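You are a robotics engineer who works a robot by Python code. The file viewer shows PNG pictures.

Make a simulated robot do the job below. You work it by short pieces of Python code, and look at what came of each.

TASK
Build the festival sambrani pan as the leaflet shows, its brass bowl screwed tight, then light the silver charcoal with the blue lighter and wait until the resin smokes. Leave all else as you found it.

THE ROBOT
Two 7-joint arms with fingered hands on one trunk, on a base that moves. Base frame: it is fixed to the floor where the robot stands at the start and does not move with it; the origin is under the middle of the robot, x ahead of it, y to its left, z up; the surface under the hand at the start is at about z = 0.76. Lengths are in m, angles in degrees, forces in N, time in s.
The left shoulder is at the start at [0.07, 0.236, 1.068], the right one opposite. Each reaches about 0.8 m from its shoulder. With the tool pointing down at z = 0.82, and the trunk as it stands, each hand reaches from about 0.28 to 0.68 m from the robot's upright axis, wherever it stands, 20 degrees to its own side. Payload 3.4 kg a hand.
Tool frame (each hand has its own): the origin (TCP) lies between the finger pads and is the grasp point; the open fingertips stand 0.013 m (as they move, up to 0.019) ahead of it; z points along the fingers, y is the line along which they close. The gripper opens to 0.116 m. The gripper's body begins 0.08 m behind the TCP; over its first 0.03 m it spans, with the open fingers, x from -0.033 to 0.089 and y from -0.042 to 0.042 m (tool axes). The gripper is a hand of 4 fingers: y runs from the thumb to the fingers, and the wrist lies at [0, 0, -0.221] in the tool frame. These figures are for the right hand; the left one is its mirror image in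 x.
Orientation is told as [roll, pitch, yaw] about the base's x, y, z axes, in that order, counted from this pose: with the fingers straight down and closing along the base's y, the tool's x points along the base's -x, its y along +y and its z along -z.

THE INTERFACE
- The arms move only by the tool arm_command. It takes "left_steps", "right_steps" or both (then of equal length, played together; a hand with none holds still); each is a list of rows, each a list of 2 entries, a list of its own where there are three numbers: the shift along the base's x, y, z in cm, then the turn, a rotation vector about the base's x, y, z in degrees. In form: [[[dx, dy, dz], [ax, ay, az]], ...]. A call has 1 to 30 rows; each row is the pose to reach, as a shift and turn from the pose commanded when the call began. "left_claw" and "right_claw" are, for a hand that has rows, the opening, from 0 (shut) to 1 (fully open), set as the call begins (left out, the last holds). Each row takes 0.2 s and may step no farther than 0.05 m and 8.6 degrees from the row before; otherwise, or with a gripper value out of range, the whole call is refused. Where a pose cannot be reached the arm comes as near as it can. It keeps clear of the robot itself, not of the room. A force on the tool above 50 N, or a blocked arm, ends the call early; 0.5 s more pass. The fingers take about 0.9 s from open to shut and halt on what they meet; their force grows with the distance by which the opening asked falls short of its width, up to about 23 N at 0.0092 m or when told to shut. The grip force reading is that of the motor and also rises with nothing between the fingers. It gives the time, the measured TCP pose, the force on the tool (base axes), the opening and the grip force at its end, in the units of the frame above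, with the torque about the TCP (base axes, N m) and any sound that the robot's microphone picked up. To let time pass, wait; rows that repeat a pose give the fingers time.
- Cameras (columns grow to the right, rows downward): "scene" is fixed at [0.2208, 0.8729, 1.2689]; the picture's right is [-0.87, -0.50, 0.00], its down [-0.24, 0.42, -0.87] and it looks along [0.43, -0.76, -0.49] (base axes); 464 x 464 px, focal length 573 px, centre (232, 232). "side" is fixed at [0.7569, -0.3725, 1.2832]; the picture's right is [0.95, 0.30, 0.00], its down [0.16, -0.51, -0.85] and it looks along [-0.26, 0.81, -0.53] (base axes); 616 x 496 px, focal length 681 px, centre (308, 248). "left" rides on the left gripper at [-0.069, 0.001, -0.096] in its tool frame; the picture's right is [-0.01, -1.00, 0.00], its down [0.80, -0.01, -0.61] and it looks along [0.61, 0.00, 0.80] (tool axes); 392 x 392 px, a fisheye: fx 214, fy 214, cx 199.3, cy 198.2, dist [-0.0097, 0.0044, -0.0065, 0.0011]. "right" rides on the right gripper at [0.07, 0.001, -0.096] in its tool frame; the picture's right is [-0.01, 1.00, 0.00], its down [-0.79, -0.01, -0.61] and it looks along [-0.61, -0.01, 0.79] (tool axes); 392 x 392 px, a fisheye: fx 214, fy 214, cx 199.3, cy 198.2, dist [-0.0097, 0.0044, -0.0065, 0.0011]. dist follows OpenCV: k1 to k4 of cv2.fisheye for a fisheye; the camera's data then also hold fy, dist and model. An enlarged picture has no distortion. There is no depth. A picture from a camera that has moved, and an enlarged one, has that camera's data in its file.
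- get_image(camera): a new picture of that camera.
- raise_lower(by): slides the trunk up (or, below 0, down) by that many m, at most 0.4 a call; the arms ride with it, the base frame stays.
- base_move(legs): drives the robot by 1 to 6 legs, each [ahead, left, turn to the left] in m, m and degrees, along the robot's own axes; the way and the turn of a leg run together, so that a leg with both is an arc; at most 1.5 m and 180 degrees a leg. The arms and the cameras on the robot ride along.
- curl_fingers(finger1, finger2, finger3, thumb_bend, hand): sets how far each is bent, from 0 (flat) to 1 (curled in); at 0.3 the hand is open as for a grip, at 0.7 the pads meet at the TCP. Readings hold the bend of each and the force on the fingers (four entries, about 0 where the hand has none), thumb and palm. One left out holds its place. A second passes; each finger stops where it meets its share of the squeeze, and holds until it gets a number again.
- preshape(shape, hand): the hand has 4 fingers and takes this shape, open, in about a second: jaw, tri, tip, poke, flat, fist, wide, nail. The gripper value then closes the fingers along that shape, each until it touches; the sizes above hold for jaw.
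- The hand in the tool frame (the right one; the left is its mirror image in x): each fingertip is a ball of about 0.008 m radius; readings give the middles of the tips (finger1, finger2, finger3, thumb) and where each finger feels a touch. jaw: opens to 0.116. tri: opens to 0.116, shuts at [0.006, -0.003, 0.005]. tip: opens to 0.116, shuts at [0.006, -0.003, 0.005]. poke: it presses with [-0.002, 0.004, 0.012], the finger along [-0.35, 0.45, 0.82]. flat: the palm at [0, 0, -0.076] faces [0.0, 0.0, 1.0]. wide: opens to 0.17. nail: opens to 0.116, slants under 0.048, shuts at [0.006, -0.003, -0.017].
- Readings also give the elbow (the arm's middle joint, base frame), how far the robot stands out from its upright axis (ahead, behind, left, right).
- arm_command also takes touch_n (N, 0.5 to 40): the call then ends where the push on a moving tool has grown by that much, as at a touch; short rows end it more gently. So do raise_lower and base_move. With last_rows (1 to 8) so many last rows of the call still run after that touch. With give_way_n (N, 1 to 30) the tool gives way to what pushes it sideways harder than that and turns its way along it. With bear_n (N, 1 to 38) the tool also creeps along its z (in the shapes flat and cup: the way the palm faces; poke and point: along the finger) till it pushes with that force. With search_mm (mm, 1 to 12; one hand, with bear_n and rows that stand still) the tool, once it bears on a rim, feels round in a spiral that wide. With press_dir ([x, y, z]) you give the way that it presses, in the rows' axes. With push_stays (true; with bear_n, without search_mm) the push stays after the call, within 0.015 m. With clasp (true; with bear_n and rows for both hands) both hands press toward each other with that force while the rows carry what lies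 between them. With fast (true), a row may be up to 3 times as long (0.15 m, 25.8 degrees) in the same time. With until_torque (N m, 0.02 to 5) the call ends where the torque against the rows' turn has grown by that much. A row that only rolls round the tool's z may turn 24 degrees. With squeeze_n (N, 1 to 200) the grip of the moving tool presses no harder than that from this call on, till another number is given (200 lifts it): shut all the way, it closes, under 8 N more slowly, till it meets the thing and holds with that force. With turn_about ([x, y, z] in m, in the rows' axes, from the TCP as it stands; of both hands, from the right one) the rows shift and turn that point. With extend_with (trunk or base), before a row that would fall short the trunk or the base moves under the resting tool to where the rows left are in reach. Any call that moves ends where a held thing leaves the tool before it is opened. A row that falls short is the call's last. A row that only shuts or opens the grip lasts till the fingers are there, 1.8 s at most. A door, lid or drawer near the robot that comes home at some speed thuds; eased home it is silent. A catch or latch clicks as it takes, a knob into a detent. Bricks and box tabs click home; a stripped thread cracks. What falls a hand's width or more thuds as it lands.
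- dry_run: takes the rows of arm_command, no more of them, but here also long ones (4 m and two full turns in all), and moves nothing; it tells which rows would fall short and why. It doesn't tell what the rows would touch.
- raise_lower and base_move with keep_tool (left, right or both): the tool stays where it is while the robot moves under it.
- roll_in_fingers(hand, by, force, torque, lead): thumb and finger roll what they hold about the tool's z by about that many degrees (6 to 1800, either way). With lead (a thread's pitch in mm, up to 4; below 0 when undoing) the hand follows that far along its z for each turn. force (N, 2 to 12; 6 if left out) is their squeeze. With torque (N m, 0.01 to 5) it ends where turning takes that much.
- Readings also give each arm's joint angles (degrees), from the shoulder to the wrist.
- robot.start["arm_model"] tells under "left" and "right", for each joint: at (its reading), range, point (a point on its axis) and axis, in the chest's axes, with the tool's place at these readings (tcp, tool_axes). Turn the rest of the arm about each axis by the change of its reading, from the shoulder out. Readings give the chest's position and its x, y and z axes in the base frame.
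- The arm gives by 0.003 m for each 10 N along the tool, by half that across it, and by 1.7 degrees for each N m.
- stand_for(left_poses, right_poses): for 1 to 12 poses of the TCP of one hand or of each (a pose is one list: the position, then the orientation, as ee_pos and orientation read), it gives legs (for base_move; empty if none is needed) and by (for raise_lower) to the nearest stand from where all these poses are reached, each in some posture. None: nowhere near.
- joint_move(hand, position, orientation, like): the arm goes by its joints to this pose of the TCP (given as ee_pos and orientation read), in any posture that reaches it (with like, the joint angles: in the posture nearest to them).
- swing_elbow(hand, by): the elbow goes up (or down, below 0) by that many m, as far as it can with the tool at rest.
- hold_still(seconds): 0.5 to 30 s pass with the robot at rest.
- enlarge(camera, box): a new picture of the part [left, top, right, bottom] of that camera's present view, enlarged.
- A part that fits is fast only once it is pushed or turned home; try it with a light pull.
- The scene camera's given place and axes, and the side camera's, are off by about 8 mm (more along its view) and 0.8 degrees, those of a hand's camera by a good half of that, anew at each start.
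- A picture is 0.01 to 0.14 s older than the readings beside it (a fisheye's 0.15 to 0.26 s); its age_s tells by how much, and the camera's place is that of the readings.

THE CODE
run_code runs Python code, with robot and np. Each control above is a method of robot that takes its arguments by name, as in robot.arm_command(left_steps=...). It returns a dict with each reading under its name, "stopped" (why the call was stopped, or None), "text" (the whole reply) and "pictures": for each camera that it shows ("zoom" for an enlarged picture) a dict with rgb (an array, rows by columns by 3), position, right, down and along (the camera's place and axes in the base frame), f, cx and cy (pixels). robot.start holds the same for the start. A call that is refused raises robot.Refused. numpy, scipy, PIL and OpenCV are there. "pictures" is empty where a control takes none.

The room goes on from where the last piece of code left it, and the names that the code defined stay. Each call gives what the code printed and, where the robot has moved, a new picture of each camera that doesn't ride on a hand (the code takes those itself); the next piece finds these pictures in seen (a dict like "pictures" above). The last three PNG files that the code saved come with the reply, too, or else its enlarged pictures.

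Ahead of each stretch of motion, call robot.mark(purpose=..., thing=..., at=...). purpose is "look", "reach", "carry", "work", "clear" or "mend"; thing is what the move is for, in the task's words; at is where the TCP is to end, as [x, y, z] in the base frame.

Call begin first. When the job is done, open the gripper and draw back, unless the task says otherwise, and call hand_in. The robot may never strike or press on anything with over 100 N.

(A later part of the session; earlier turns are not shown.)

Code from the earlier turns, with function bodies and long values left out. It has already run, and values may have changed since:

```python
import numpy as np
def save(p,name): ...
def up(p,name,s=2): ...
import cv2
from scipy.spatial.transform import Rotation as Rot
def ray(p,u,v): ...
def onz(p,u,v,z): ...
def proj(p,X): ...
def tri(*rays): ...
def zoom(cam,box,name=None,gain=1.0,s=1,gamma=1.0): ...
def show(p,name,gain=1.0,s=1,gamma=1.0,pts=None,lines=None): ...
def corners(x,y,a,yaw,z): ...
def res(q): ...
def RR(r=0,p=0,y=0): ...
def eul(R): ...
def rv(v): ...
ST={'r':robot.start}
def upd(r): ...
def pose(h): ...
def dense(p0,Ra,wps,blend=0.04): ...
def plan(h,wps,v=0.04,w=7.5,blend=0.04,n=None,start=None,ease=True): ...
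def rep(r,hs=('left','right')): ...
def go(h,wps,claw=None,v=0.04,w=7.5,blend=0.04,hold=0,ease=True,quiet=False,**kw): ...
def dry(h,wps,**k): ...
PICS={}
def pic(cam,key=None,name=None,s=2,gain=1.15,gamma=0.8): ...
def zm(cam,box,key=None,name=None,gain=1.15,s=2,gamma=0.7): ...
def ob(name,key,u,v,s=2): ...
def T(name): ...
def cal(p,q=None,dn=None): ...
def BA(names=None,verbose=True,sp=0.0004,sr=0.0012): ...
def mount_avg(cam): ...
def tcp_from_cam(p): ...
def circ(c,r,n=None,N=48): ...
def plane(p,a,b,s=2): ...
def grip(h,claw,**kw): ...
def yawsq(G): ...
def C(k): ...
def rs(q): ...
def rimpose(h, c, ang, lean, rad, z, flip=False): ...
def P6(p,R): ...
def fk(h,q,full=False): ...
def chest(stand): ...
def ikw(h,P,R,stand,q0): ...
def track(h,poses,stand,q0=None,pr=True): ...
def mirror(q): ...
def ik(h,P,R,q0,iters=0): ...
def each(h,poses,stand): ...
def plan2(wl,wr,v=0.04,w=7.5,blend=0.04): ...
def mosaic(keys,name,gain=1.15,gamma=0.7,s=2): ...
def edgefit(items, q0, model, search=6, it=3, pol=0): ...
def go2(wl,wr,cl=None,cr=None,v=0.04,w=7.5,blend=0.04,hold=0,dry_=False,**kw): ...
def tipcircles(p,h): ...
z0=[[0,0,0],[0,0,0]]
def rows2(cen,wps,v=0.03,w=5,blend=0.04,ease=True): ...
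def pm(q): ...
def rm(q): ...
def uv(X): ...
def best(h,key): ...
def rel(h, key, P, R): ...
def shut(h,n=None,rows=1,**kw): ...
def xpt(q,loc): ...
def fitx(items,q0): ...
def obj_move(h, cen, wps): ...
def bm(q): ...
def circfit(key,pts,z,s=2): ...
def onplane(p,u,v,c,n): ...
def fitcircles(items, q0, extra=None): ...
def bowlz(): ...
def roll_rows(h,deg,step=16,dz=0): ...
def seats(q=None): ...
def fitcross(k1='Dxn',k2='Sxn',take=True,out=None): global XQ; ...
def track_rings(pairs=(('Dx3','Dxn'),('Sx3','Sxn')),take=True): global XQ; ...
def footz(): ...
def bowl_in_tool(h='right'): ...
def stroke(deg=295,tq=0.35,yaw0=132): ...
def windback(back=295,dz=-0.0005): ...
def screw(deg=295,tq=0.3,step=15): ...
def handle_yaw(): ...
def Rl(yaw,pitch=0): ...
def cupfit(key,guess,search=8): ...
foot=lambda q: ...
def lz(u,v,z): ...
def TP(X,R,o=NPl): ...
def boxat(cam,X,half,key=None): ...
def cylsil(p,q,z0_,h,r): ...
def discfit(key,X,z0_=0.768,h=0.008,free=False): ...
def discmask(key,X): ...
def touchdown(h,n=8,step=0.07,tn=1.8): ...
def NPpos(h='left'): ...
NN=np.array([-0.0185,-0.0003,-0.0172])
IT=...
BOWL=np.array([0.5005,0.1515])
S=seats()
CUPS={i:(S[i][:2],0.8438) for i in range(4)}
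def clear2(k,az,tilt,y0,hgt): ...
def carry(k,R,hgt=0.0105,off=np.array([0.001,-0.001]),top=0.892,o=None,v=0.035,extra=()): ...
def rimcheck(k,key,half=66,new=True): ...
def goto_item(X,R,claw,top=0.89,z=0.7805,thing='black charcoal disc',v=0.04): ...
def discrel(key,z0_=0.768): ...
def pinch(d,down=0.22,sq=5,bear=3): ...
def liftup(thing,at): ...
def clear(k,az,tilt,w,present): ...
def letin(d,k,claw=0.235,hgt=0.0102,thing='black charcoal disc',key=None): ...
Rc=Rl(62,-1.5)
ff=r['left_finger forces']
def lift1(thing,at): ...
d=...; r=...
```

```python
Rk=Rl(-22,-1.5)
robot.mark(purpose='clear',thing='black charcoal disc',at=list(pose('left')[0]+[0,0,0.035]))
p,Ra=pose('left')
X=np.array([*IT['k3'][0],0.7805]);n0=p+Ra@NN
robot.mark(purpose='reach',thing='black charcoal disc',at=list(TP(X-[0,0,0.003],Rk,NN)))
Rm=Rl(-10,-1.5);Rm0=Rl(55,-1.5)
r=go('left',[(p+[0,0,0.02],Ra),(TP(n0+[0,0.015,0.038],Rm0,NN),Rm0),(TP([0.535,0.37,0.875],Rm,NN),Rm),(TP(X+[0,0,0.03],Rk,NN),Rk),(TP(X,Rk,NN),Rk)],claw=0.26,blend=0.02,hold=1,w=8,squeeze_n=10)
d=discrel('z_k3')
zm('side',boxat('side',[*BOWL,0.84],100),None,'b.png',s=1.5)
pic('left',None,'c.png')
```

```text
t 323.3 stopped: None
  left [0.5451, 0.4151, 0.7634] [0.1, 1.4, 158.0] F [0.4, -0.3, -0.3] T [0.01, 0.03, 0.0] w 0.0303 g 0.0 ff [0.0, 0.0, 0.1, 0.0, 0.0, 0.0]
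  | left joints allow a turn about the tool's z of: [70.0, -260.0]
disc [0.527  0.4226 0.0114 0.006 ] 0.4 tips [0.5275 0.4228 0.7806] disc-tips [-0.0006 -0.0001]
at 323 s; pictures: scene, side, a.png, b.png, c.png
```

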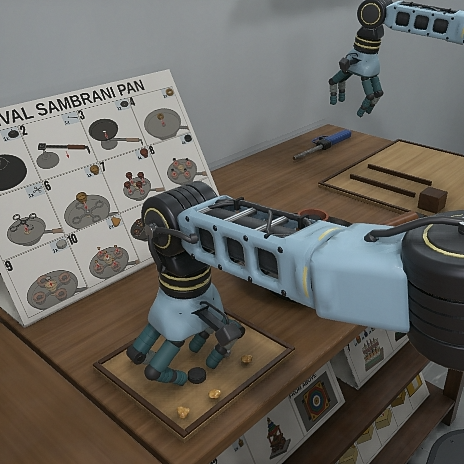

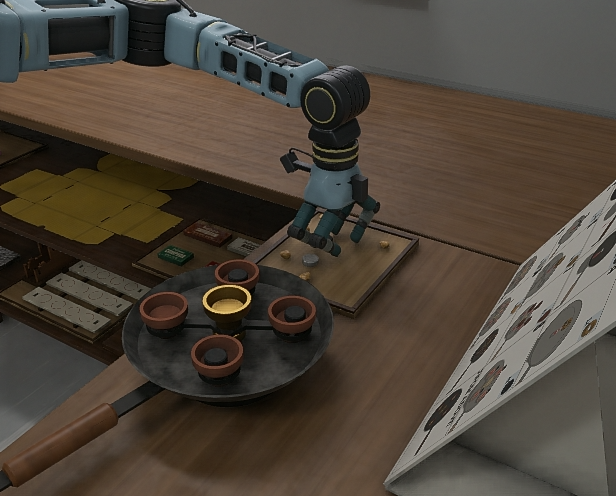

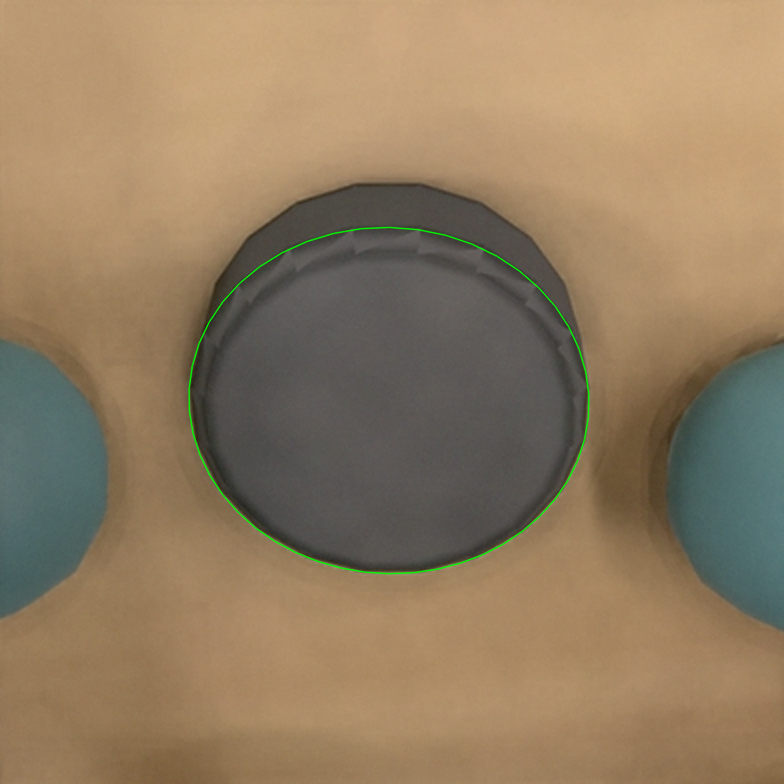

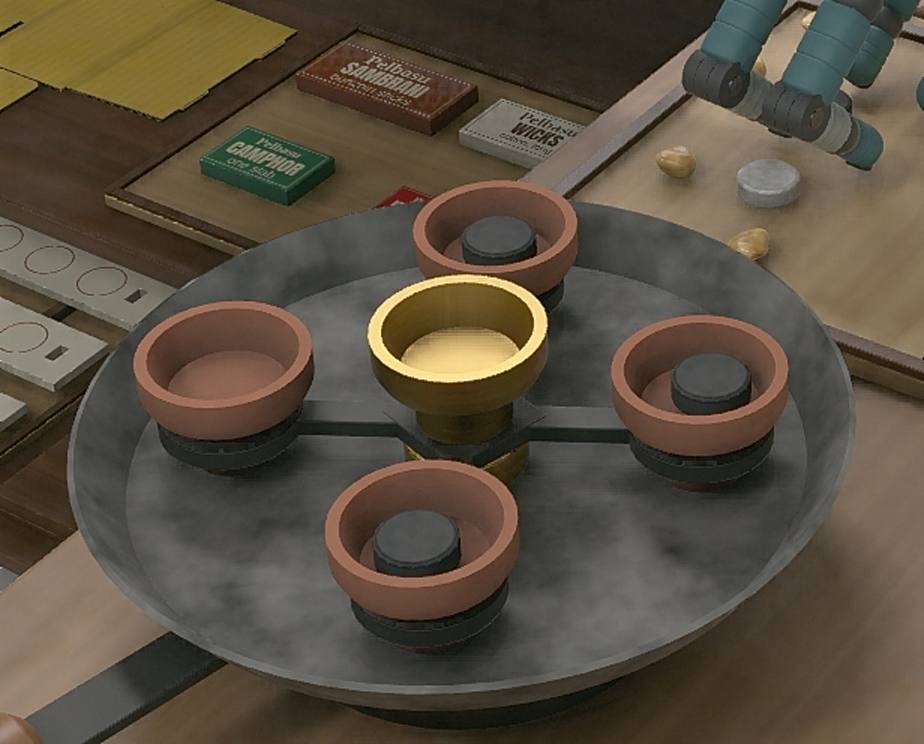

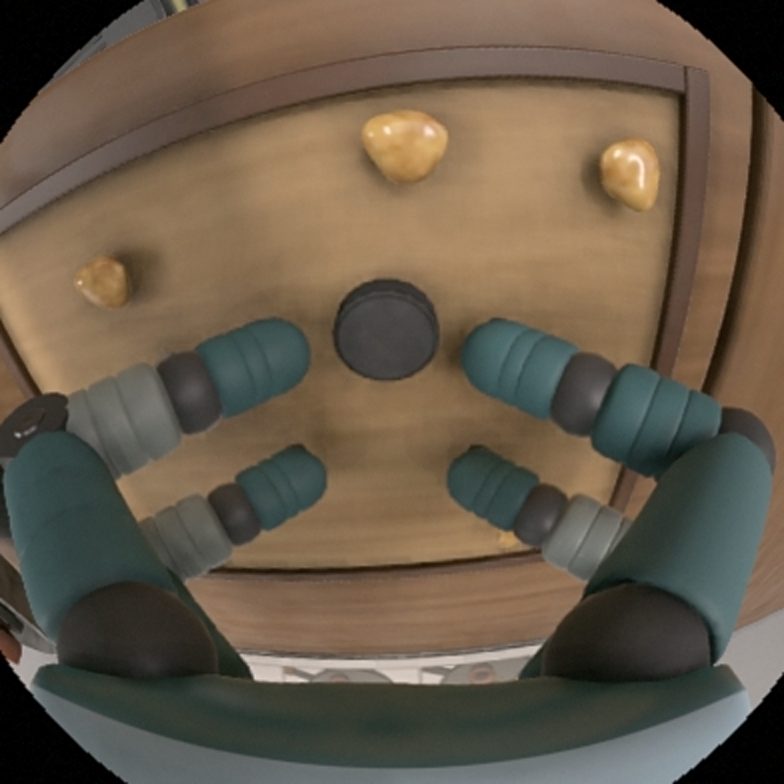

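```python
def pinch(d,down=0.22,sq=3,bear=5,n=10):
    rows=[[[d[0]*100,d[1]*100,-down*0.6],[0,0,0]]]+[[[d[0]*100,d[1]*100,-down],[0,0,0]]]*2
    r=upd(robot.arm_command(left_steps=rows,bear_n=bear));rep(r,('left',))
    ff=r['left_finger forces'];k=0
    while ff[0]+ff[4]<2.5 and k<3:
        r=upd(robot.arm_command(left_steps=[[[0,0,-0.06],[0,0,0]]]*2,bear_n=bear));rep(r,('left',));ff=r['left_finger forces'];k+=1
    r=upd(robot.arm_command(left_steps=[z0]*n,left_claw=0.0,squeeze_n=sq,bear_n=bear));rep(r,('left',));print(r['left_fingertips'],r.get('left_touch'),NPpos());return r
r=pinch(d,down=0.25)
zm('left',[143,122,243,222],'z_h0','a.png',gain=1.4)
```

```text
t 324.2 stopped: None
  left [0.5448, 0.4152, 0.7603] [0.0, 1.4, 158.0] F [1.2, 0.8, 5.8] T [0.07, 0.13, 0.0] w 0.0309 g 0.1 ff [2.0, 0.0, 0.0, 0.0, 4.1, 0.1]
  | left joints allow a turn about the tool's z of: [70.0, -260.0]
t 326.3 stopped: None
  left [0.5445, 0.4152, 0.7599] [0.0, 1.3, 158.0] F [1.1, -0.2, 3.6] T [0.01, 0.05, -0.03] w 0.0127 g 3.0 ff [3.4, 0.1, 0.1, 0.0, 5.7, 0.0]
  | left joints allow a turn about the tool's z of: [70.0, -260.0]
[[-0.0188, 0.018, -0.018], [0.0187, 0.0067, -0.0182], [0.0187, -0.0066, -0.018], [-0.0178, -0.0165, -0.0174]] [[-0.0189, 0.0121, -0.0151], None, None, [-0.0166, -0.0124, -0.0134]] [0.5269 0.4215 0.7772]
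at 326 s; pictures: scene, side, a.png
```

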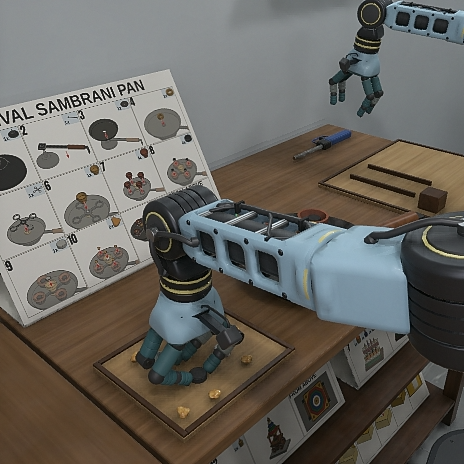

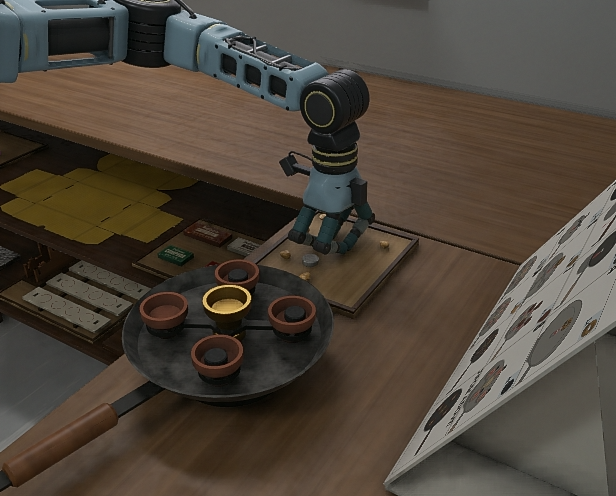

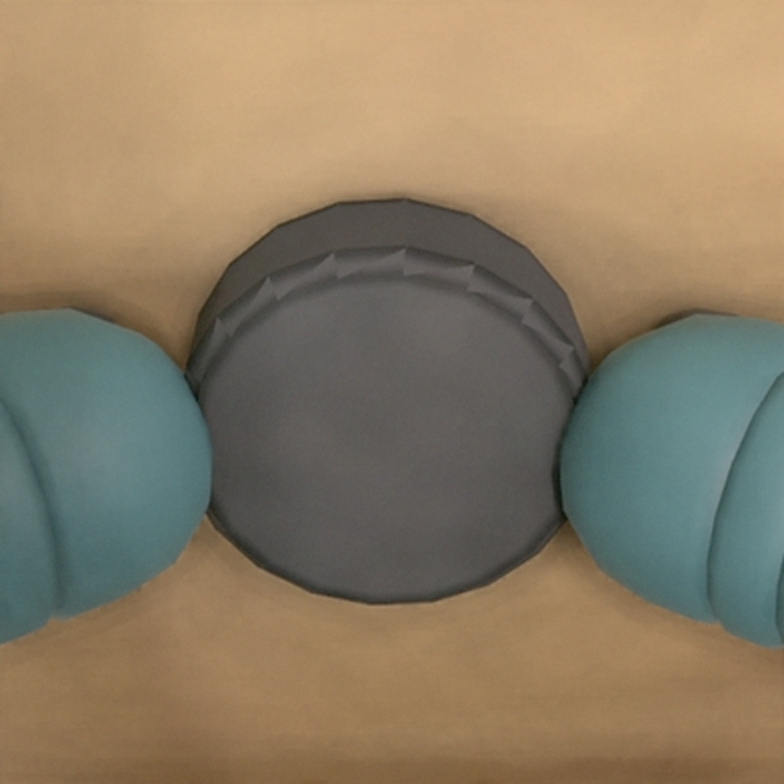

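```python
import time
Rc=Rl(-56,-2.5)
r=lift1('black charcoal disc',TP([*S[2][:2],0.853],Rc,NN))
def creep(box=[143,122,243,222],dt=0.8):
    a=zm('left',box,'z_h1',None);time.sleep(dt);b=zm('left',box,'z_h2','a.png',gain=1.4)
    A=np.asarray(a['rgb']).astype(np.float32).mean(2)[90:330,115:275];B=np.asarray(b['rgb']).astype(np.float32).mean(2)[90:330,115:275]
    W=np.eye(2,3,dtype=np.float32)
    try: cv2.findTransformECC(A,B,W,cv2.MOTION_TRANSLATION,(3,100,1e-6));print('creep px',W[:,2])
    except Exception as ex: print('ecc fail')
creep()
print([(az,t,*clear2(2,az,t,0.0215,0.0105)) for az in(-50,-56,-62) for t in(2.5,6)])
```

```text
t 327.4 stopped: None
  left [0.5449, 0.415, 0.7685] [0.1, 1.4, 158.0] F [-0.1, -0.6, -0.3] T [0.0, 0.02, -0.01] w 0.0123 g 2.8 ff [2.1, 0.0, 0.0, 0.0, 2.1, 0.1]
  | left joints allow a turn about the tool's z of: [70.0, -260.0]
[[-0.0187, 0.0166, -0.0187], [0.0187, 0.0067, -0.0182], [0.0187, -0.0066, -0.018], [-0.0182, -0.0166, -0.0173]] [[-0.0185, 0.0107, -0.0173], None, None, [-0.0186, -0.0107, -0.0163]]
creep px [0.0151 0.0019]
[(-50, 2.5, -1.0, 'b'), (-50, 6, 0.9, 'b'), (-56, 2.5, 1.4, 'b'), (-56, 6, 3.0, 'b'), (-62, 2.5, 1.4, 'b'), (-62, 6, 1.5, 'b')]
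at 327 s; pictures: scene, side, a.png
```

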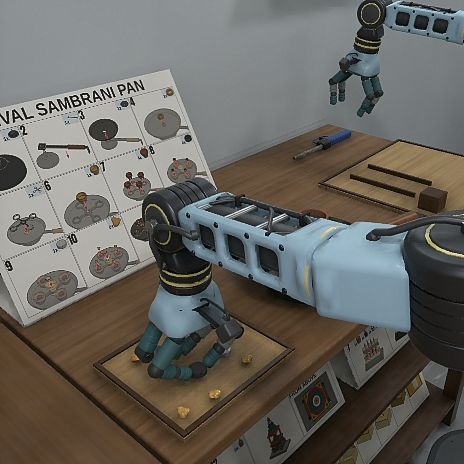

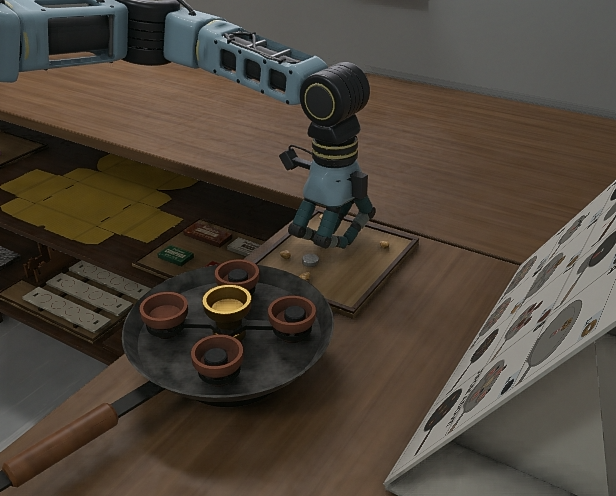

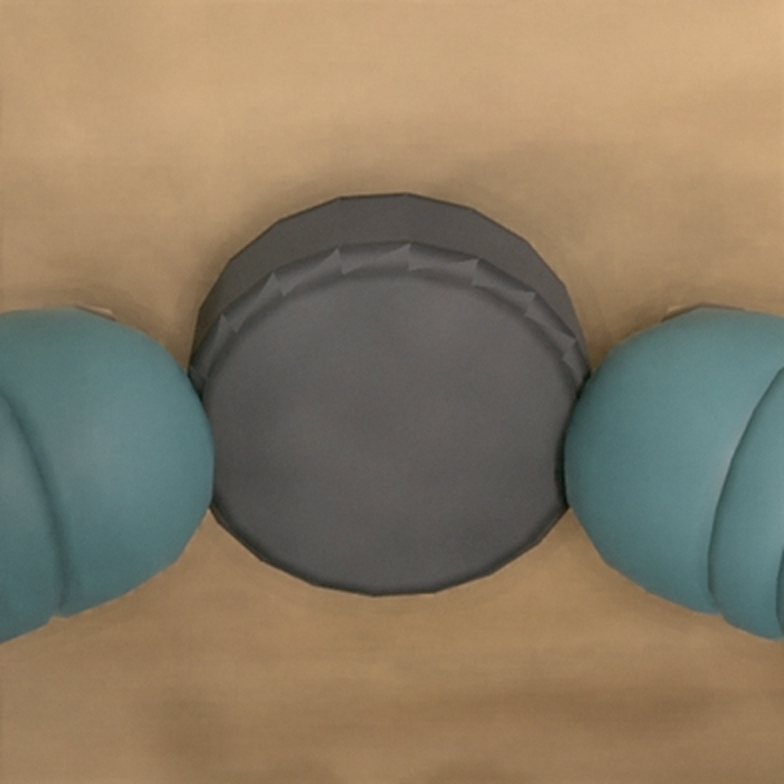

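```python
Rc=Rl(-57,-5)
r=carry(2,Rc,hgt=0.0108,off=np.array([-0.0005,-0.0008]),top=0.886,v=0.035);print(r.get('left_touch'))
if r['stopped'] is None:
    d=rimcheck(2,'z_c2')
    if np.linalg.norm(d[:2])<0.004 and 0.008<d[2]<0.014:
        letin(d*[0.7,0.7,1],2,hgt=0.0105)
pic('left',None,'c.png')
```

```text
t 330.2 stopped: stopped in row 13 (left hand): the held thing left the tool; the commanded pose is now the measured one
  left [0.4546, 0.1453, 0.8675] [-0.4, 4.6, 125.4] F [0.6, 0.3, 0.2] T [-0.03, -0.02, 0.0] w 0.0023 g 0.0 ff [0.0, 0.0, 0.0, 0.0, 0.1, 0.1]
  | left joints allow a turn about the tool's z of: [90.0, -240.0]
  | stopped in row 13 (left hand): the held thing left the tool; the commanded pose is now the measured one
None
at 330 s; pictures: scene, side, c.png
```

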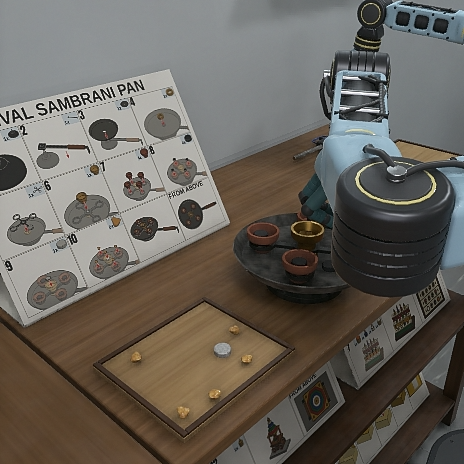

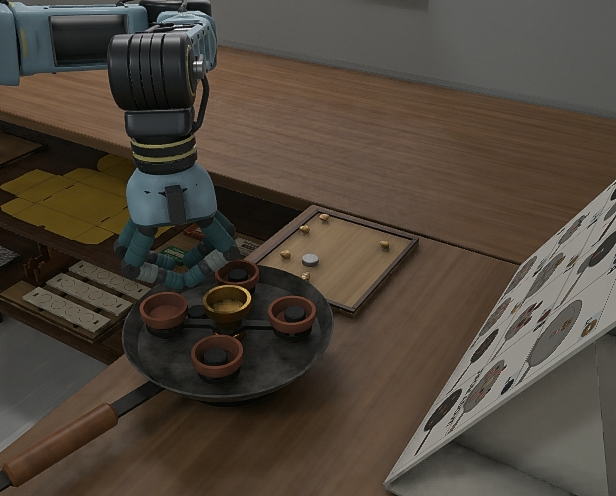

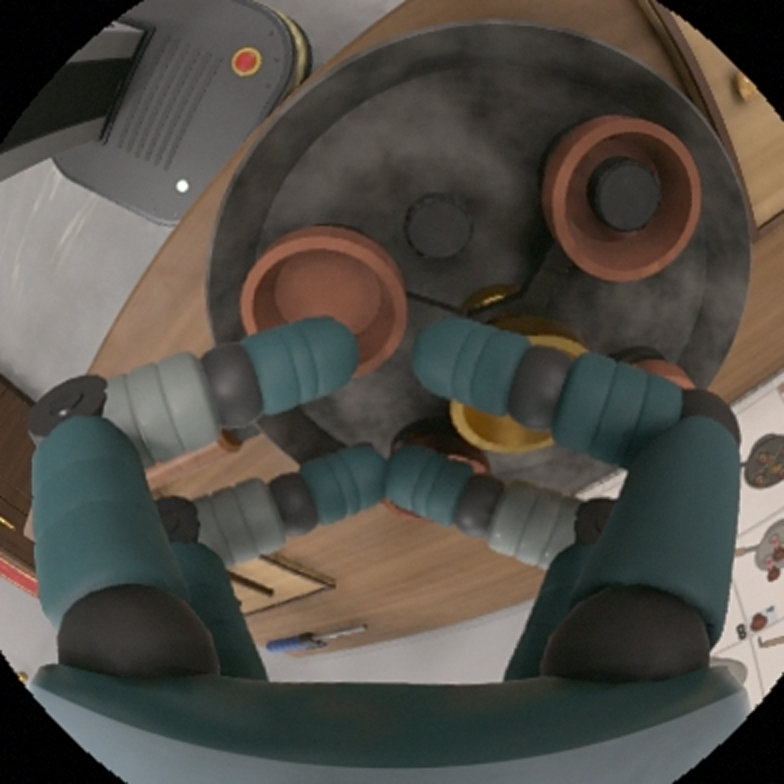

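```python
print(r['text'][-200:])
pic('left','l_p')
zm('left',[140,50,300,210],'z_p','a.png',gain=1.7,gamma=0.6)
zm('side',[135,270,265,375],'zs_p','b.png',s=1.5,gain=1.5,gamma=0.6)
zm('scene',[230,205,350,310],'zc_p','c.png',s=2,gain=1.5,gamma=0.6)
```

```text
, -0.0001, 1.0671]
chest axes: [[1.0, 0.0, -0.0025], [0.0, 1.0, -0.0002], [0.0025, 0.0002, 1.0]]
stopped in row 13 (left hand): the held thing left the tool; the commanded pose is now the measured one
at 330 s; pictures: a.png, b.png, c.png
```

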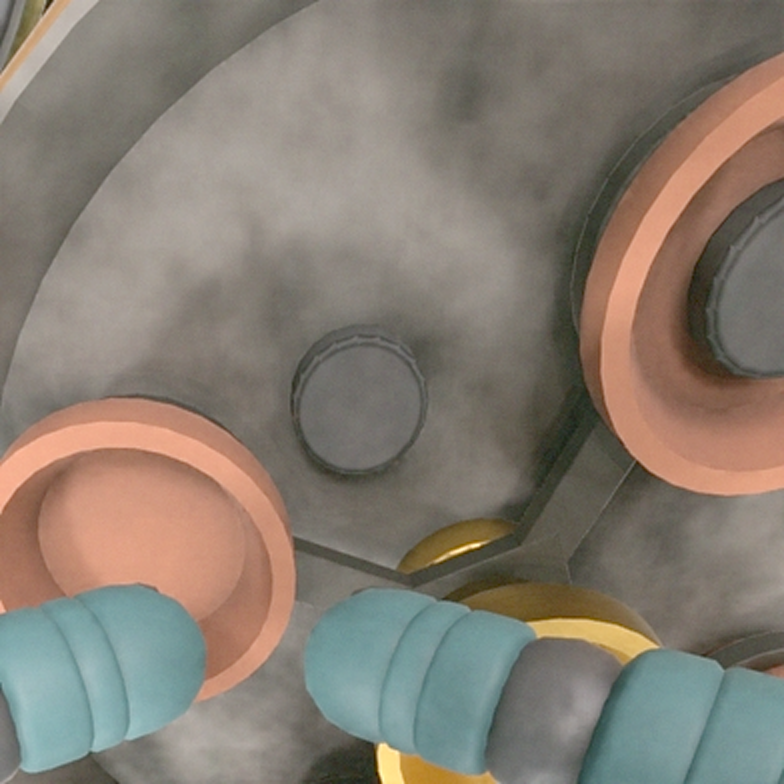

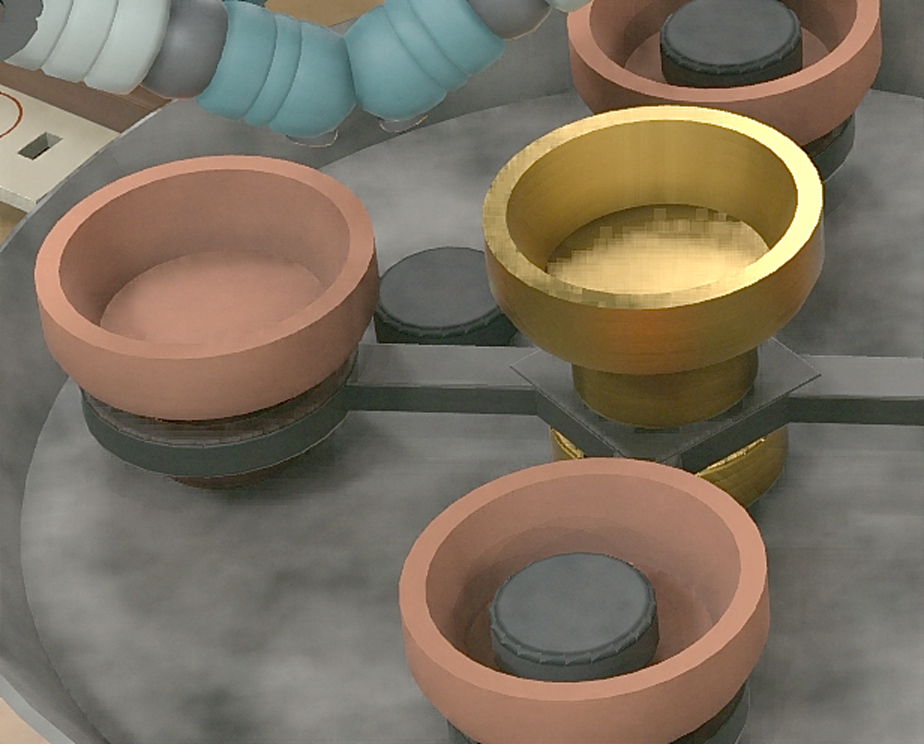

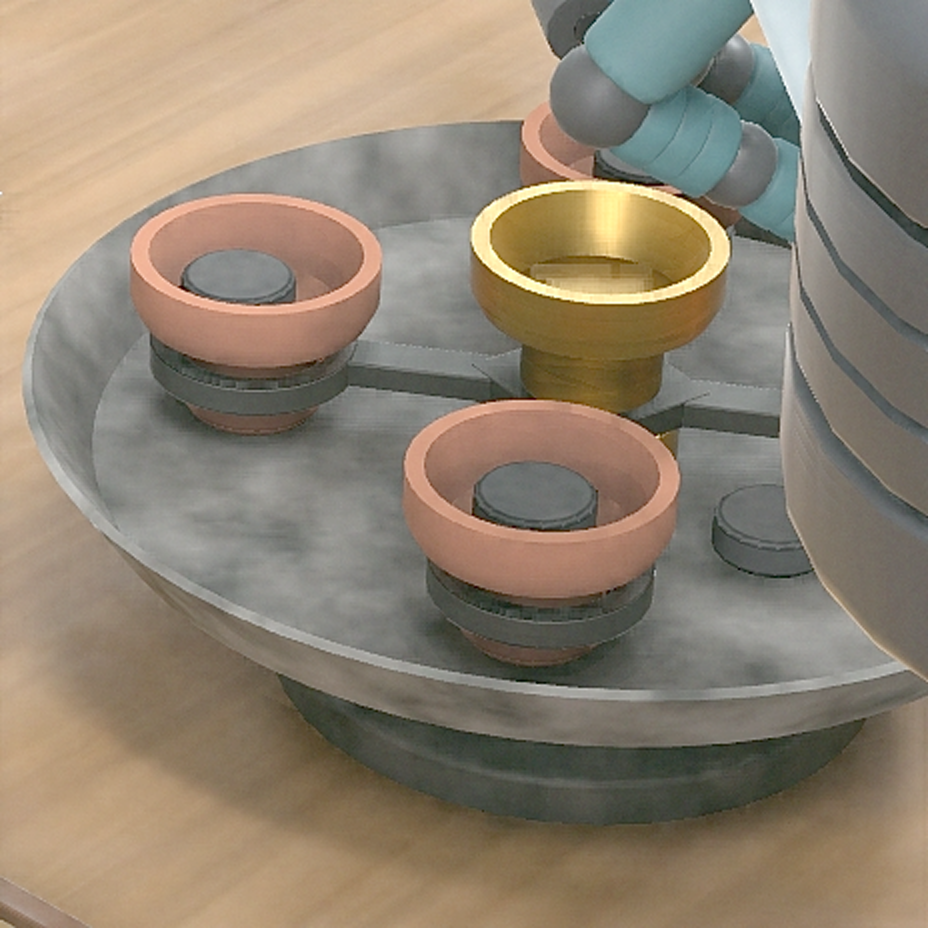

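```python
Xd,e=tri(ray(C('z_p'),360/2,404/2),ray(C('zs_p'),445/1.5,289/1.5),ray(C('zc_p'),771/2,514/2));print('disc top',Xd,e,np.linalg.norm(Xd[:2]-BOWL),np.degrees(np.arctan2(*(Xd[:2]-BOWL)[::-1])))
for z in(0.803,0.806,0.809):
    print(z,'floor edge',circfit('z_p',[(5,385),(60,250),(150,130),(240,55),(310,5)],z),[round(float(np.linalg.norm(onz(C('z_p'),u/2,v/2,z)[:2]-BOWL)),4) for u,v in[(5,385),(150,130),(310,5)]],[round(float(np.linalg.norm(onz(C('zc_p'),u/2,v/2,z)[:2]-BOWL)),4) for u,v in[(92,440),(105,375),(440,220)]],[round(float(np.linalg.norm(onz(C('zs_p'),u/1.5,v/1.5,z)[:2]-BOWL)),4) for u,v in[(22,540),(45,420),(440,117),(100,735)]])
# finger links in the tool frame from hand pictures
def totool(key,u,v,x):
    p=C(key);tp,tR=tcp_from_cam(PICS[key]);o,d=ray(p,u/2,v/2);o=tR.T@(o-tp);d=tR.T@d;return np.round(o+d*(x-o[0])/d[0],4)
print('nail w33: f1 tip,dip,pip',[totool('l_k2',u,v,-0.019) for u,v in[(268,355),(188,392),(35,440),(135,650)]],' thumb',[totool('l_k2',u,v,-0.018) for u,v in[(505,357),(587,394),(730,450),(625,645)]])
print('jaw w35: f1',[totool('l_k1b',u,v,-0.019) for u,v in[(285,310),(238,340),(115,405),(135,650)]],' thumb',[totool('l_k1b',u,v,-0.018) for u,v in[(490,311),(535,342),(652,415),(625,645)]])
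print('jaw w53: f1',[totool('l_k1',u,v,-0.019) for u,v in[(248,312),(204,345),(92,415),(135,650)]])
print(totool('l_k2',270,470,0.019),totool('l_k2',232,515,0.019))
```

```text
disc top [0.4541 0.1722 0.8165] [0.0029, 0.0022, 0.0022] 0.05081360470727656 155.98985602746905
0.803 floor edge [0.5083 0.1548 0.1053] [0.0971, 0.099, 0.1007] [0.099, 0.1028, 0.1082] [0.0984, 0.101, 0.1079, 0.0955]
0.806 floor edge [0.5064 0.1558 0.1032] [0.0967, 0.099, 0.1008] [0.0985, 0.1011, 0.1029] [0.0979, 0.0994, 0.1038, 0.0966]
0.809 floor edge [0.5045 0.1567 0.1011] [0.0963, 0.099, 0.1008] [0.0983, 0.0996, 0.0977] [0.0974, 0.0979, 0.0997, 0.0979]
nail w33: f1 tip,dip,pip [array([-0.019 ,  0.0244, -0.0164]), array([-0.019 ,  0.0378, -0.0291]), array([-0.019 ,  0.0694, -0.0447]), array([-0.019 ,  0.0281, -0.0782])]  thumb [array([-0.018 , -0.0247, -0.0155]), array([-0.018 , -0.0388, -0.0282]), array([-0.018 , -0.0654, -0.0457]), array([-0.018 , -0.0282, -0.0765])]
jaw w35: f1 [array([-0.019 ,  0.0254,  0.0048]), array([-0.019 ,  0.0332, -0.0098]), array([-0.019 ,  0.0535, -0.0333]), array([-0.019 ,  0.0281, -0.0782])]  thumb [array([-0.018 , -0.0257,  0.0063]), array([-0.018 , -0.0333, -0.0088]), array([-0.018 , -0.051 , -0.0348]), array([-0.018 , -0.0282, -0.0765])]
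jaw w53: f1 [array([-0.019 ,  0.0351,  0.0045]), array([-0.019 ,  0.0411, -0.0115]), array([-0.019 ,  0.0578, -0.0366]), array([-0.019 ,  0.0281, -0.0782])]
[ 0.019   0.0317 -0.0133] [ 0.019   0.0386 -0.0292]
at 330 s; pictures: none, as the robot has not moved
```

```python
p,R=pose('left')
Rp=Rl(-35,-3)
robot.mark(purpose='mend',thing='black charcoal disc',at=[0.44,0.18,0.895])
go('left',[(p+[-0.003,0.006,0.015],R),(np.array([0.44,0.18,0.895]),Rp)],v=0.025,blend=0.01)
r=upd(robot.preshape(shape='poke',hand='left'));rep(r,('left',));print(r['left_fingertips'],r['left_bend'],r['left_joint angles'])
pic('left','l_poke','a.png')
zm('side',boxat('side',[0.44,0.18,0.92],85),'zs_poke','b.png',s=1.5)
zm('scene',boxat('scene',[0.44,0.18,0.92],70),'zc_poke','c.png',s=1.5)
```

```text
t 332.5 stopped: None
  left [0.441, 0.1832, 0.8974] [-0.3, 2.9, 145.4] F [0.0, -0.1, 1.1] T [0.01, -0.01, -0.04] w 0.0 g 2.8 ff [0.0, 0.0, 0.1, 0.0, 0.0, 0.0]
  | left joints allow a turn about the tool's z of: [110.0, -220.0]
t 334.1 stopped: None
  left [0.4409, 0.1833, 0.8974] [-0.3, 2.9, 145.4] F [-0.7, -0.5, 0.2] T [-0.01, 0.0, 0.01] w 0.0 g 0.1 ff [0.1, 0.0, 0.0, 0.1, 0.0, 0.0]
[[-0.0192, 0.0136, -0.0161], [0.0193, 0.0116, -0.0187], [0.0192, -0.0118, -0.0189], [-0.0027, 0.0035, 0.0061]] [0.72, 0.73, 0.73, 0.24] [82.6, 58.5, -71.7, 127.9, 92.3, -99.5, -55.8]
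at 334 s; pictures: scene, side, a.png, b.png, c.png
```

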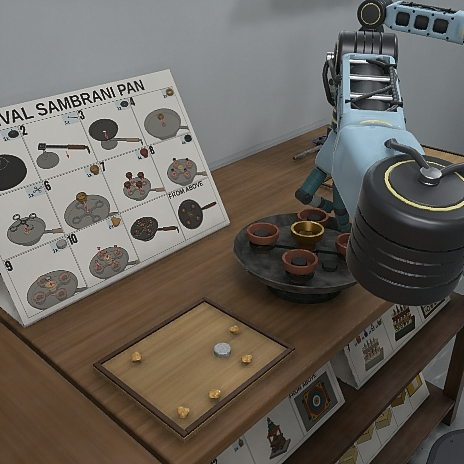

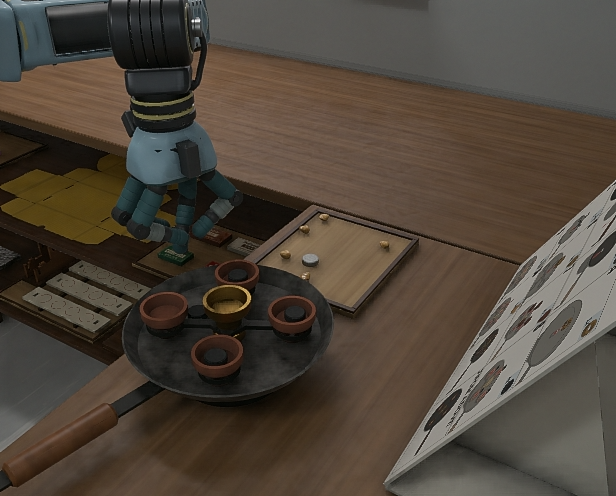

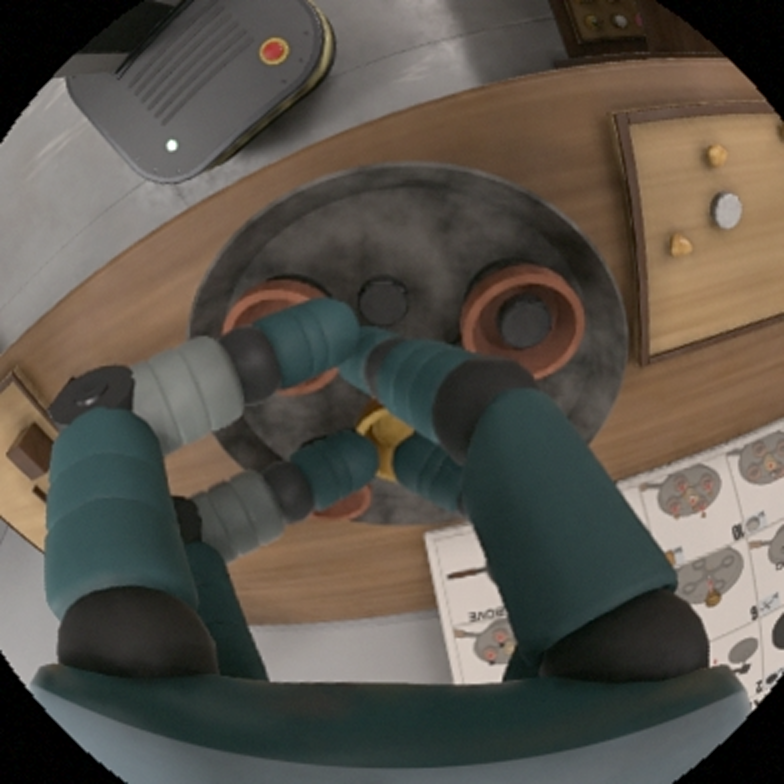

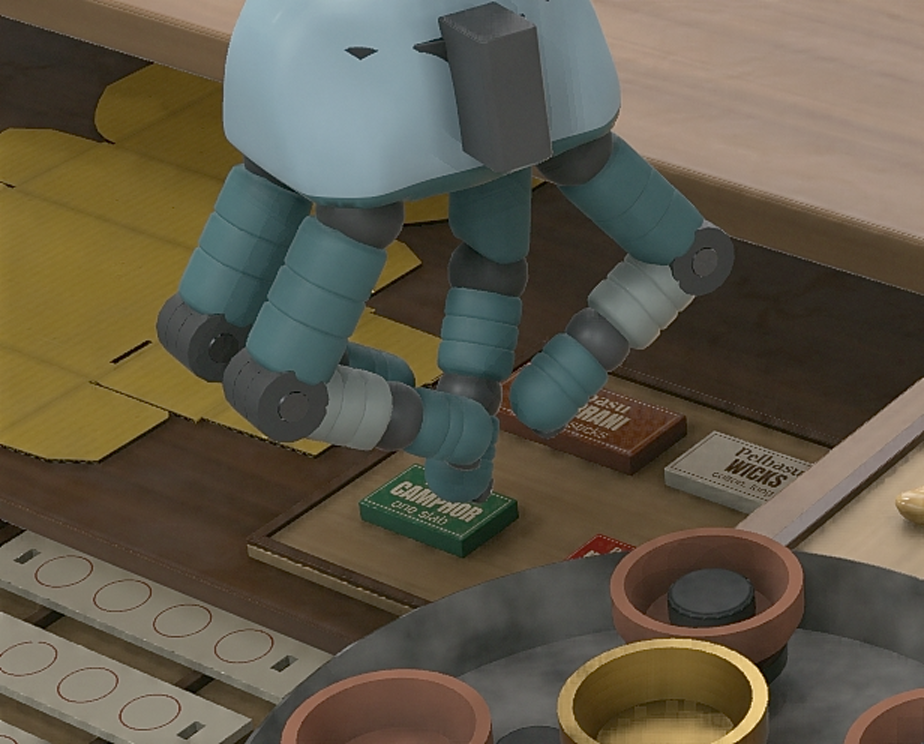

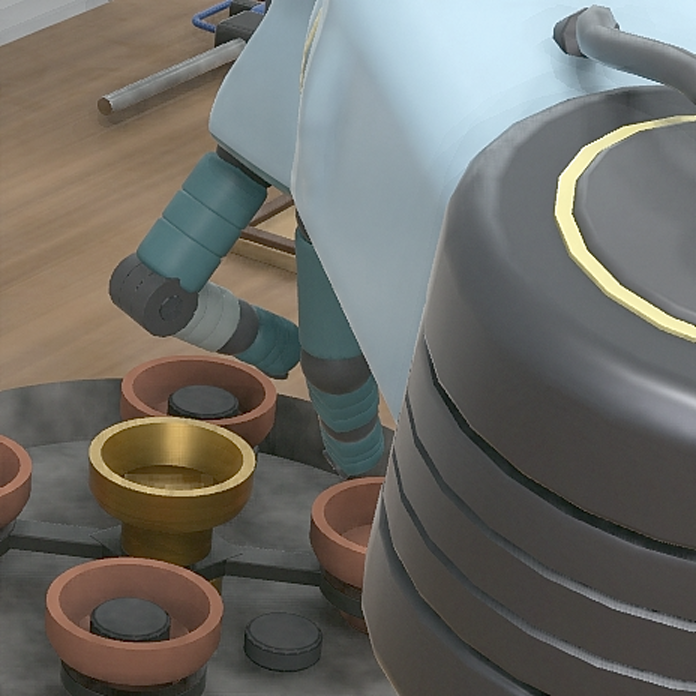

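```python
print([totool('l_poke',u,v,-0.019) for u,v in[(322,335),(245,362),(100,410)]],[totool('l_poke',u,v,0.019) for u,v in[(345,462),(285,492)]])
def chain(pts,rads,n=5):
    P_=[];R_=[]
    for a,b,ra,rb in zip(pts[:-1],pts[1:],rads[:-1],rads[1:]):
        for t in np.linspace(0,1,n): P_.append(np.array(a)*(1-t)+np.array(b)*t);R_.append(ra*(1-t)+rb*t)
    return np.array(P_),np.array(R_)
RD=[0.0085,0.0088,0.0115,0.013]
def hand(fs):
    c=[chain(f,RD) for f in fs];P_=np.vstack([a for a,b in c]);R_=np.concatenate([b for a,b in c])
    cam=np.array([[-0.069,0,-0.096]]);return np.vstack([P_,cam]),np.concatenate([R_,[0.024]])
TH=np.array([-0.0027,0.0035,0.0061])
POKE=hand([[TH,(-0.009,-0.0044,-0.008),(-0.019,-0.016,-0.033),(-0.018,-0.028,-0.078)],
 [(-0.0192,0.0136,-0.0161),(-0.019,0.028,-0.0265),(-0.019,0.057,-0.039),(-0.019,0.028,-0.08)],
 [(0.019,0.0117,-0.0188),(0.019,0.0265,-0.029),(0.019,0.057,-0.04),(0.019,0.028,-0.08)],
 [(0.019,-0.0117,-0.0188),(0.019,-0.0265,-0.029),(0.019,-0.057,-0.04),(0.019,-0.028,-0.08)]])
ZF=0.8085
def sdcyl(P_,c,r,z0_,z1):
    dh=np.linalg.norm(P_[:,:2]-c,axis=1)-r;dv=np.maximum(P_[:,2]-z1,z0_-P_[:,2])
    return np.hypot(np.maximum(dh,0),np.maximum(dv,0))+np.minimum(np.maximum(dh,dv),0)
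def sdscene(P_,floor=True):
    D_=[]
    for k in range(4):
        c=CUPS[k][0];D_+=[sdcyl(P_,c,0.0249,0.833,0.8432),sdcyl(P_,c,0.0215,0.818,0.833),sdcyl(P_,c,0.014,0.8,0.82)]
        u=(c-BOWL)/np.linalg.norm(c-BOWL);q=P_[:,:2]-BOWL;a=q@u;b=np.abs(q@[-u[1],u[0]])
        D_.append(np.sqrt(np.maximum(b-0.006,0)**2+np.maximum(np.abs(a-0.03)-0.03,0)**2+np.maximum(np.abs(P_[:,2]-0.822)-0.003,0)**2))
    D_+=[sdcyl(P_,BOWL,0.0249,0.845,0.8555),sdcyl(P_,BOWL,0.021,0.837,0.845),sdcyl(P_,BOWL,0.019,0.8,0.826),sdcyl(P_,BOWL,0.0135,0.8,0.84)]
    q=np.c_[np.linalg.norm(P_[:,:2]-BOWL,axis=1),P_[:,2]];a=np.array([0.0985,ZF]);b=np.array([0.1125,0.8235]);t=np.clip((q-a)@(b-a)/((b-a)@(b-a)),0,1)
    D_.append(np.linalg.norm(q-a-t[:,None]*(b-a),axis=1)-0.001*t)
    if floor: D_.append(np.where(q[:,0]<0.0985,P_[:,2]-ZF,1))
    return np.min(D_,0)
def Rg(az,pit,rol): return Rl(az,pit)@Rot.from_euler('x',rol,degrees=True).as_matrix()
DP=np.array([0.4543,0.1718]);e_=lambda a:np.array([np.cos(np.radians(a)),np.sin(np.radians(a))])
DT=BOWL+0.0855*e_(150);u_=(DT-DP)/np.linalg.norm(DT-DP);print(DT,np.linalg.norm(DT-DP),np.degrees(np.arctan2(u_[1],u_[0])))
def cl(R,X,H=POKE,o=TH):
    P_=(H[0]-o)@R.T+X;return (sdscene(P_)-H[1]).min()
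for name,back,zz in[('hook',0.0165,ZF+0.0125),('edge',0.011,ZF+0.016),('top',0.002,ZF+0.017)]:
    res=[]
    for az in range(-100,200,10):
        for pit in range(-45,46,5):
            for rol in range(-40,41,5):
                R=Rg(az,pit,rol)
                c=cl(R,np.array([*(DP-u_*back),zz]))
                if c>-0.003:
                    c=min([c]+[cl(R,np.array([*(DP-u_*back+u_*s),zz])) for s in(0.012,0.024,0.035)]);res.append((round(c*1000,1),az,pit,rol))
    res.sort(reverse=True);print(name,res[:8],'|',[x for x in res if -70<=x[1]<=10][:8])
```

```text
[array([-0.019 ,  0.0141, -0.0084]), array([-0.019 ,  0.0287, -0.0189]), array([-0.019 ,  0.0566, -0.035 ])] [array([ 0.019 ,  0.0115, -0.0097]), array([ 0.019 ,  0.0261, -0.0208])]
[0.4265 0.1942] 0.03576808780214816 141.12271558817017
hook [(np.float64(-2.3), -50, -40, 10), (np.float64(-3.5), -50, -45, 10), (np.float64(-5.3), 60, 10, -25), (np.float64(-5.5), 60, 10, -20), (np.float64(-5.5), -50, -45, 15), (np.float64(-6.8), -60, -40, 20)] | [(np.float64(-2.3), -50, -40, 10), (np.float64(-3.5), -50, -45, 10), (np.float64(-5.5), -50, -45, 15), (np.float64(-6.8), -60, -40, 20)]
edge [(np.float64(1.0), -50, -35, 10), (np.float64(0.8), -40, -40, 0), (np.float64(0.7), -20, -35, -20), (np.float64(0.7), -30, -45, -10), (np.float64(0.7), -60, -30, 20), (np.float64(0.2), -20, -30, -20), (np.float64(0.2), -60, -35, 15), (np.float64(0.1), -30, -30, -10)] | [(np.float64(1.0), -50, -35, 10), (np.float64(0.8), -40, -40, 0), (np.float64(0.7), -20, -35, -20), (np.float64(0.7), -30, -45, -10), (np.float64(0.7), -60, -30, 20), (np.float64(0.2), -20, -30, -20), (np.float64(0.2), -60, -35, 15), (np.float64(0.1), -30, -30, -10)]
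top [(np.float64(5.1), -30, -30, -10), (np.float64(4.5), -30, -25, -10), (np.float64(4.1), -30, -25, -5), (np.float64(4.1), -50, -25, 10), (np.float64(4.0), -30, -20, -10), (np.float64(4.0), -40, -25, 0), (np.float64(3.9), -30, -20, -5), (np.float64(3.9), -30, -30, -5)] | [(np.float64(5.1), -30, -30, -10), (np.float64(4.5), -30, -25, -10), (np.float64(4.1), -30, -25, -5), (np.float64(4.1), -50, -25, 10), (np.float64(4.0), -30, -20, -10), (np.float64(4.0), -40, -25, 0), (np.float64(3.9), -30, -20, -5), (np.float64(3.9), -30, -30, -5)]
at 334 s; pictures: none, as the robot has not moved
```

```python
r=robot.get_image(camera='left');print([k for k in r]);print(r.get('left_fingertips'))
pic('left','l_poke',None)
r=upd(robot.dry_run(left_steps=[z0])) if False else r
show(C('l_poke'),'a.png',1.2,2,0.8,lines=tipcircles('l_poke','left'))
zm('side',boxat('side',[0.44,0.18,0.92],85),'zs_poke',None,s=1.5)
tp,tR=tcp_from_cam(PICS['l_poke'])
show(C('zs_poke'),'b.png',1.2,1.5,0.7,lines=[circ(tp+tR@np.array(t),0.008,tp+tR@np.array(t)-C('zs_poke')['position']) for t in ST['r']['left_fingertips']])
```

```text
['stopped', 'text', 'taken', 'pictures']
None
at 334 s; pictures: a.png, b.png
```

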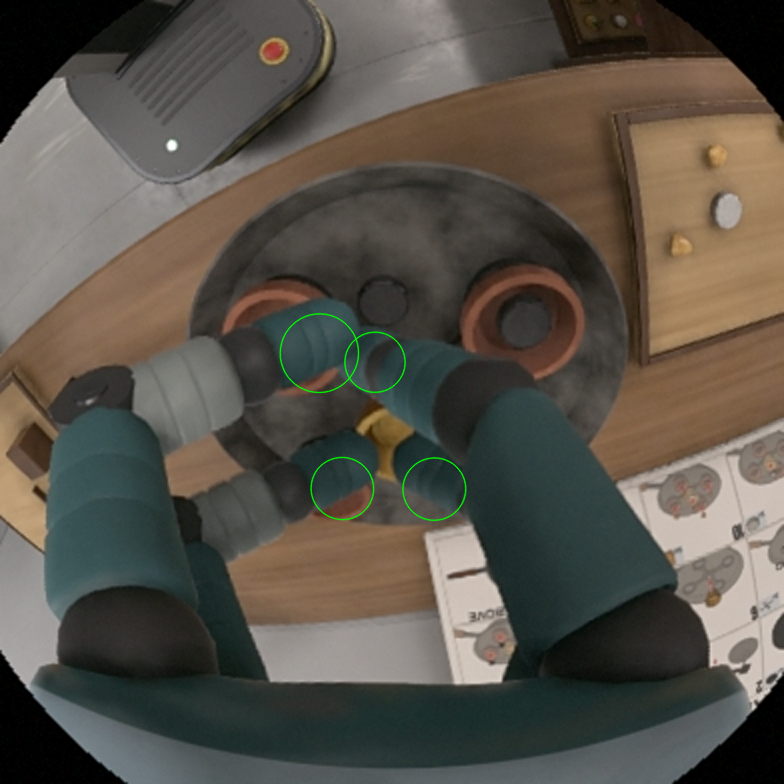

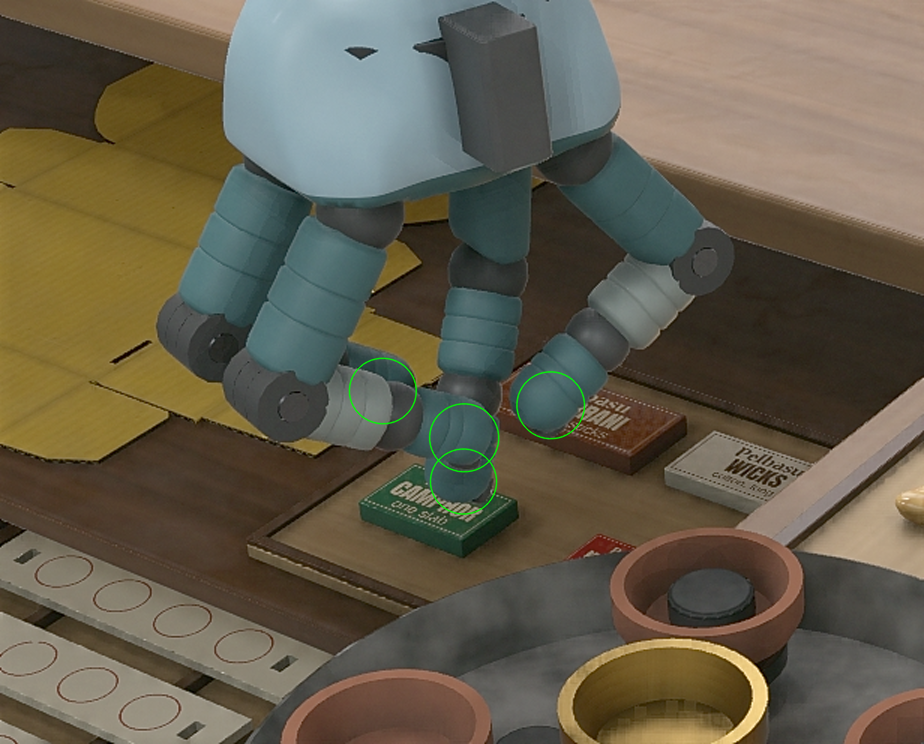

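```python
Rp=Rg(-32,-31,-8)
X0=np.array([*(DP-u_*0.005),ZF+0.018])
print([round(cl(Rp,X0+[0,0,dz])*1000,1) for dz in(0,0.005,0.01,0.02,0.03,0.045)],[round(cl(Rp,X0+[*(u_*s),0])*1000,1) for s in(0.01,0.02,0.03,0.04)])
p,R=pose('left')
wps=[(TP(X0+[*(u_*0.004),0.05],Rp,TH),Rp),(TP(X0+[0,0,0.012],Rp,TH),Rp)]
r=robot.dry_run(left_steps=plan('left',wps+[(TP(X0,Rp,TH),Rp),(TP(X0+[*(u_*0.036),0],Rp,TH),Rp)],v=0.02));print(r['text'][:300])
print(np.round(Rp,2))
```

```text
[np.float64(4.0), np.float64(5.5), np.float64(7.4), np.float64(9.1), np.float64(12.3), np.float64(17.7)] [np.float64(7.8), np.float64(7.8), np.float64(8.7), np.float64(5.1)]
left hand would fall short: row 10 (row 10: joint 4 at its end (1 is at the shoulder); short by 0.005 m and 0.0 degrees; the last pose is in reach with the trunk moved by 0.05 m; with extend_with the robot looks for a place from which the rows are in reach)
left fingertips at the last pose, as now b
[[ 0.73 -0.59  0.36]
 [-0.45 -0.8  -0.39]
 [ 0.52  0.12 -0.85]]
at 334 s; pictures: scene, side
```

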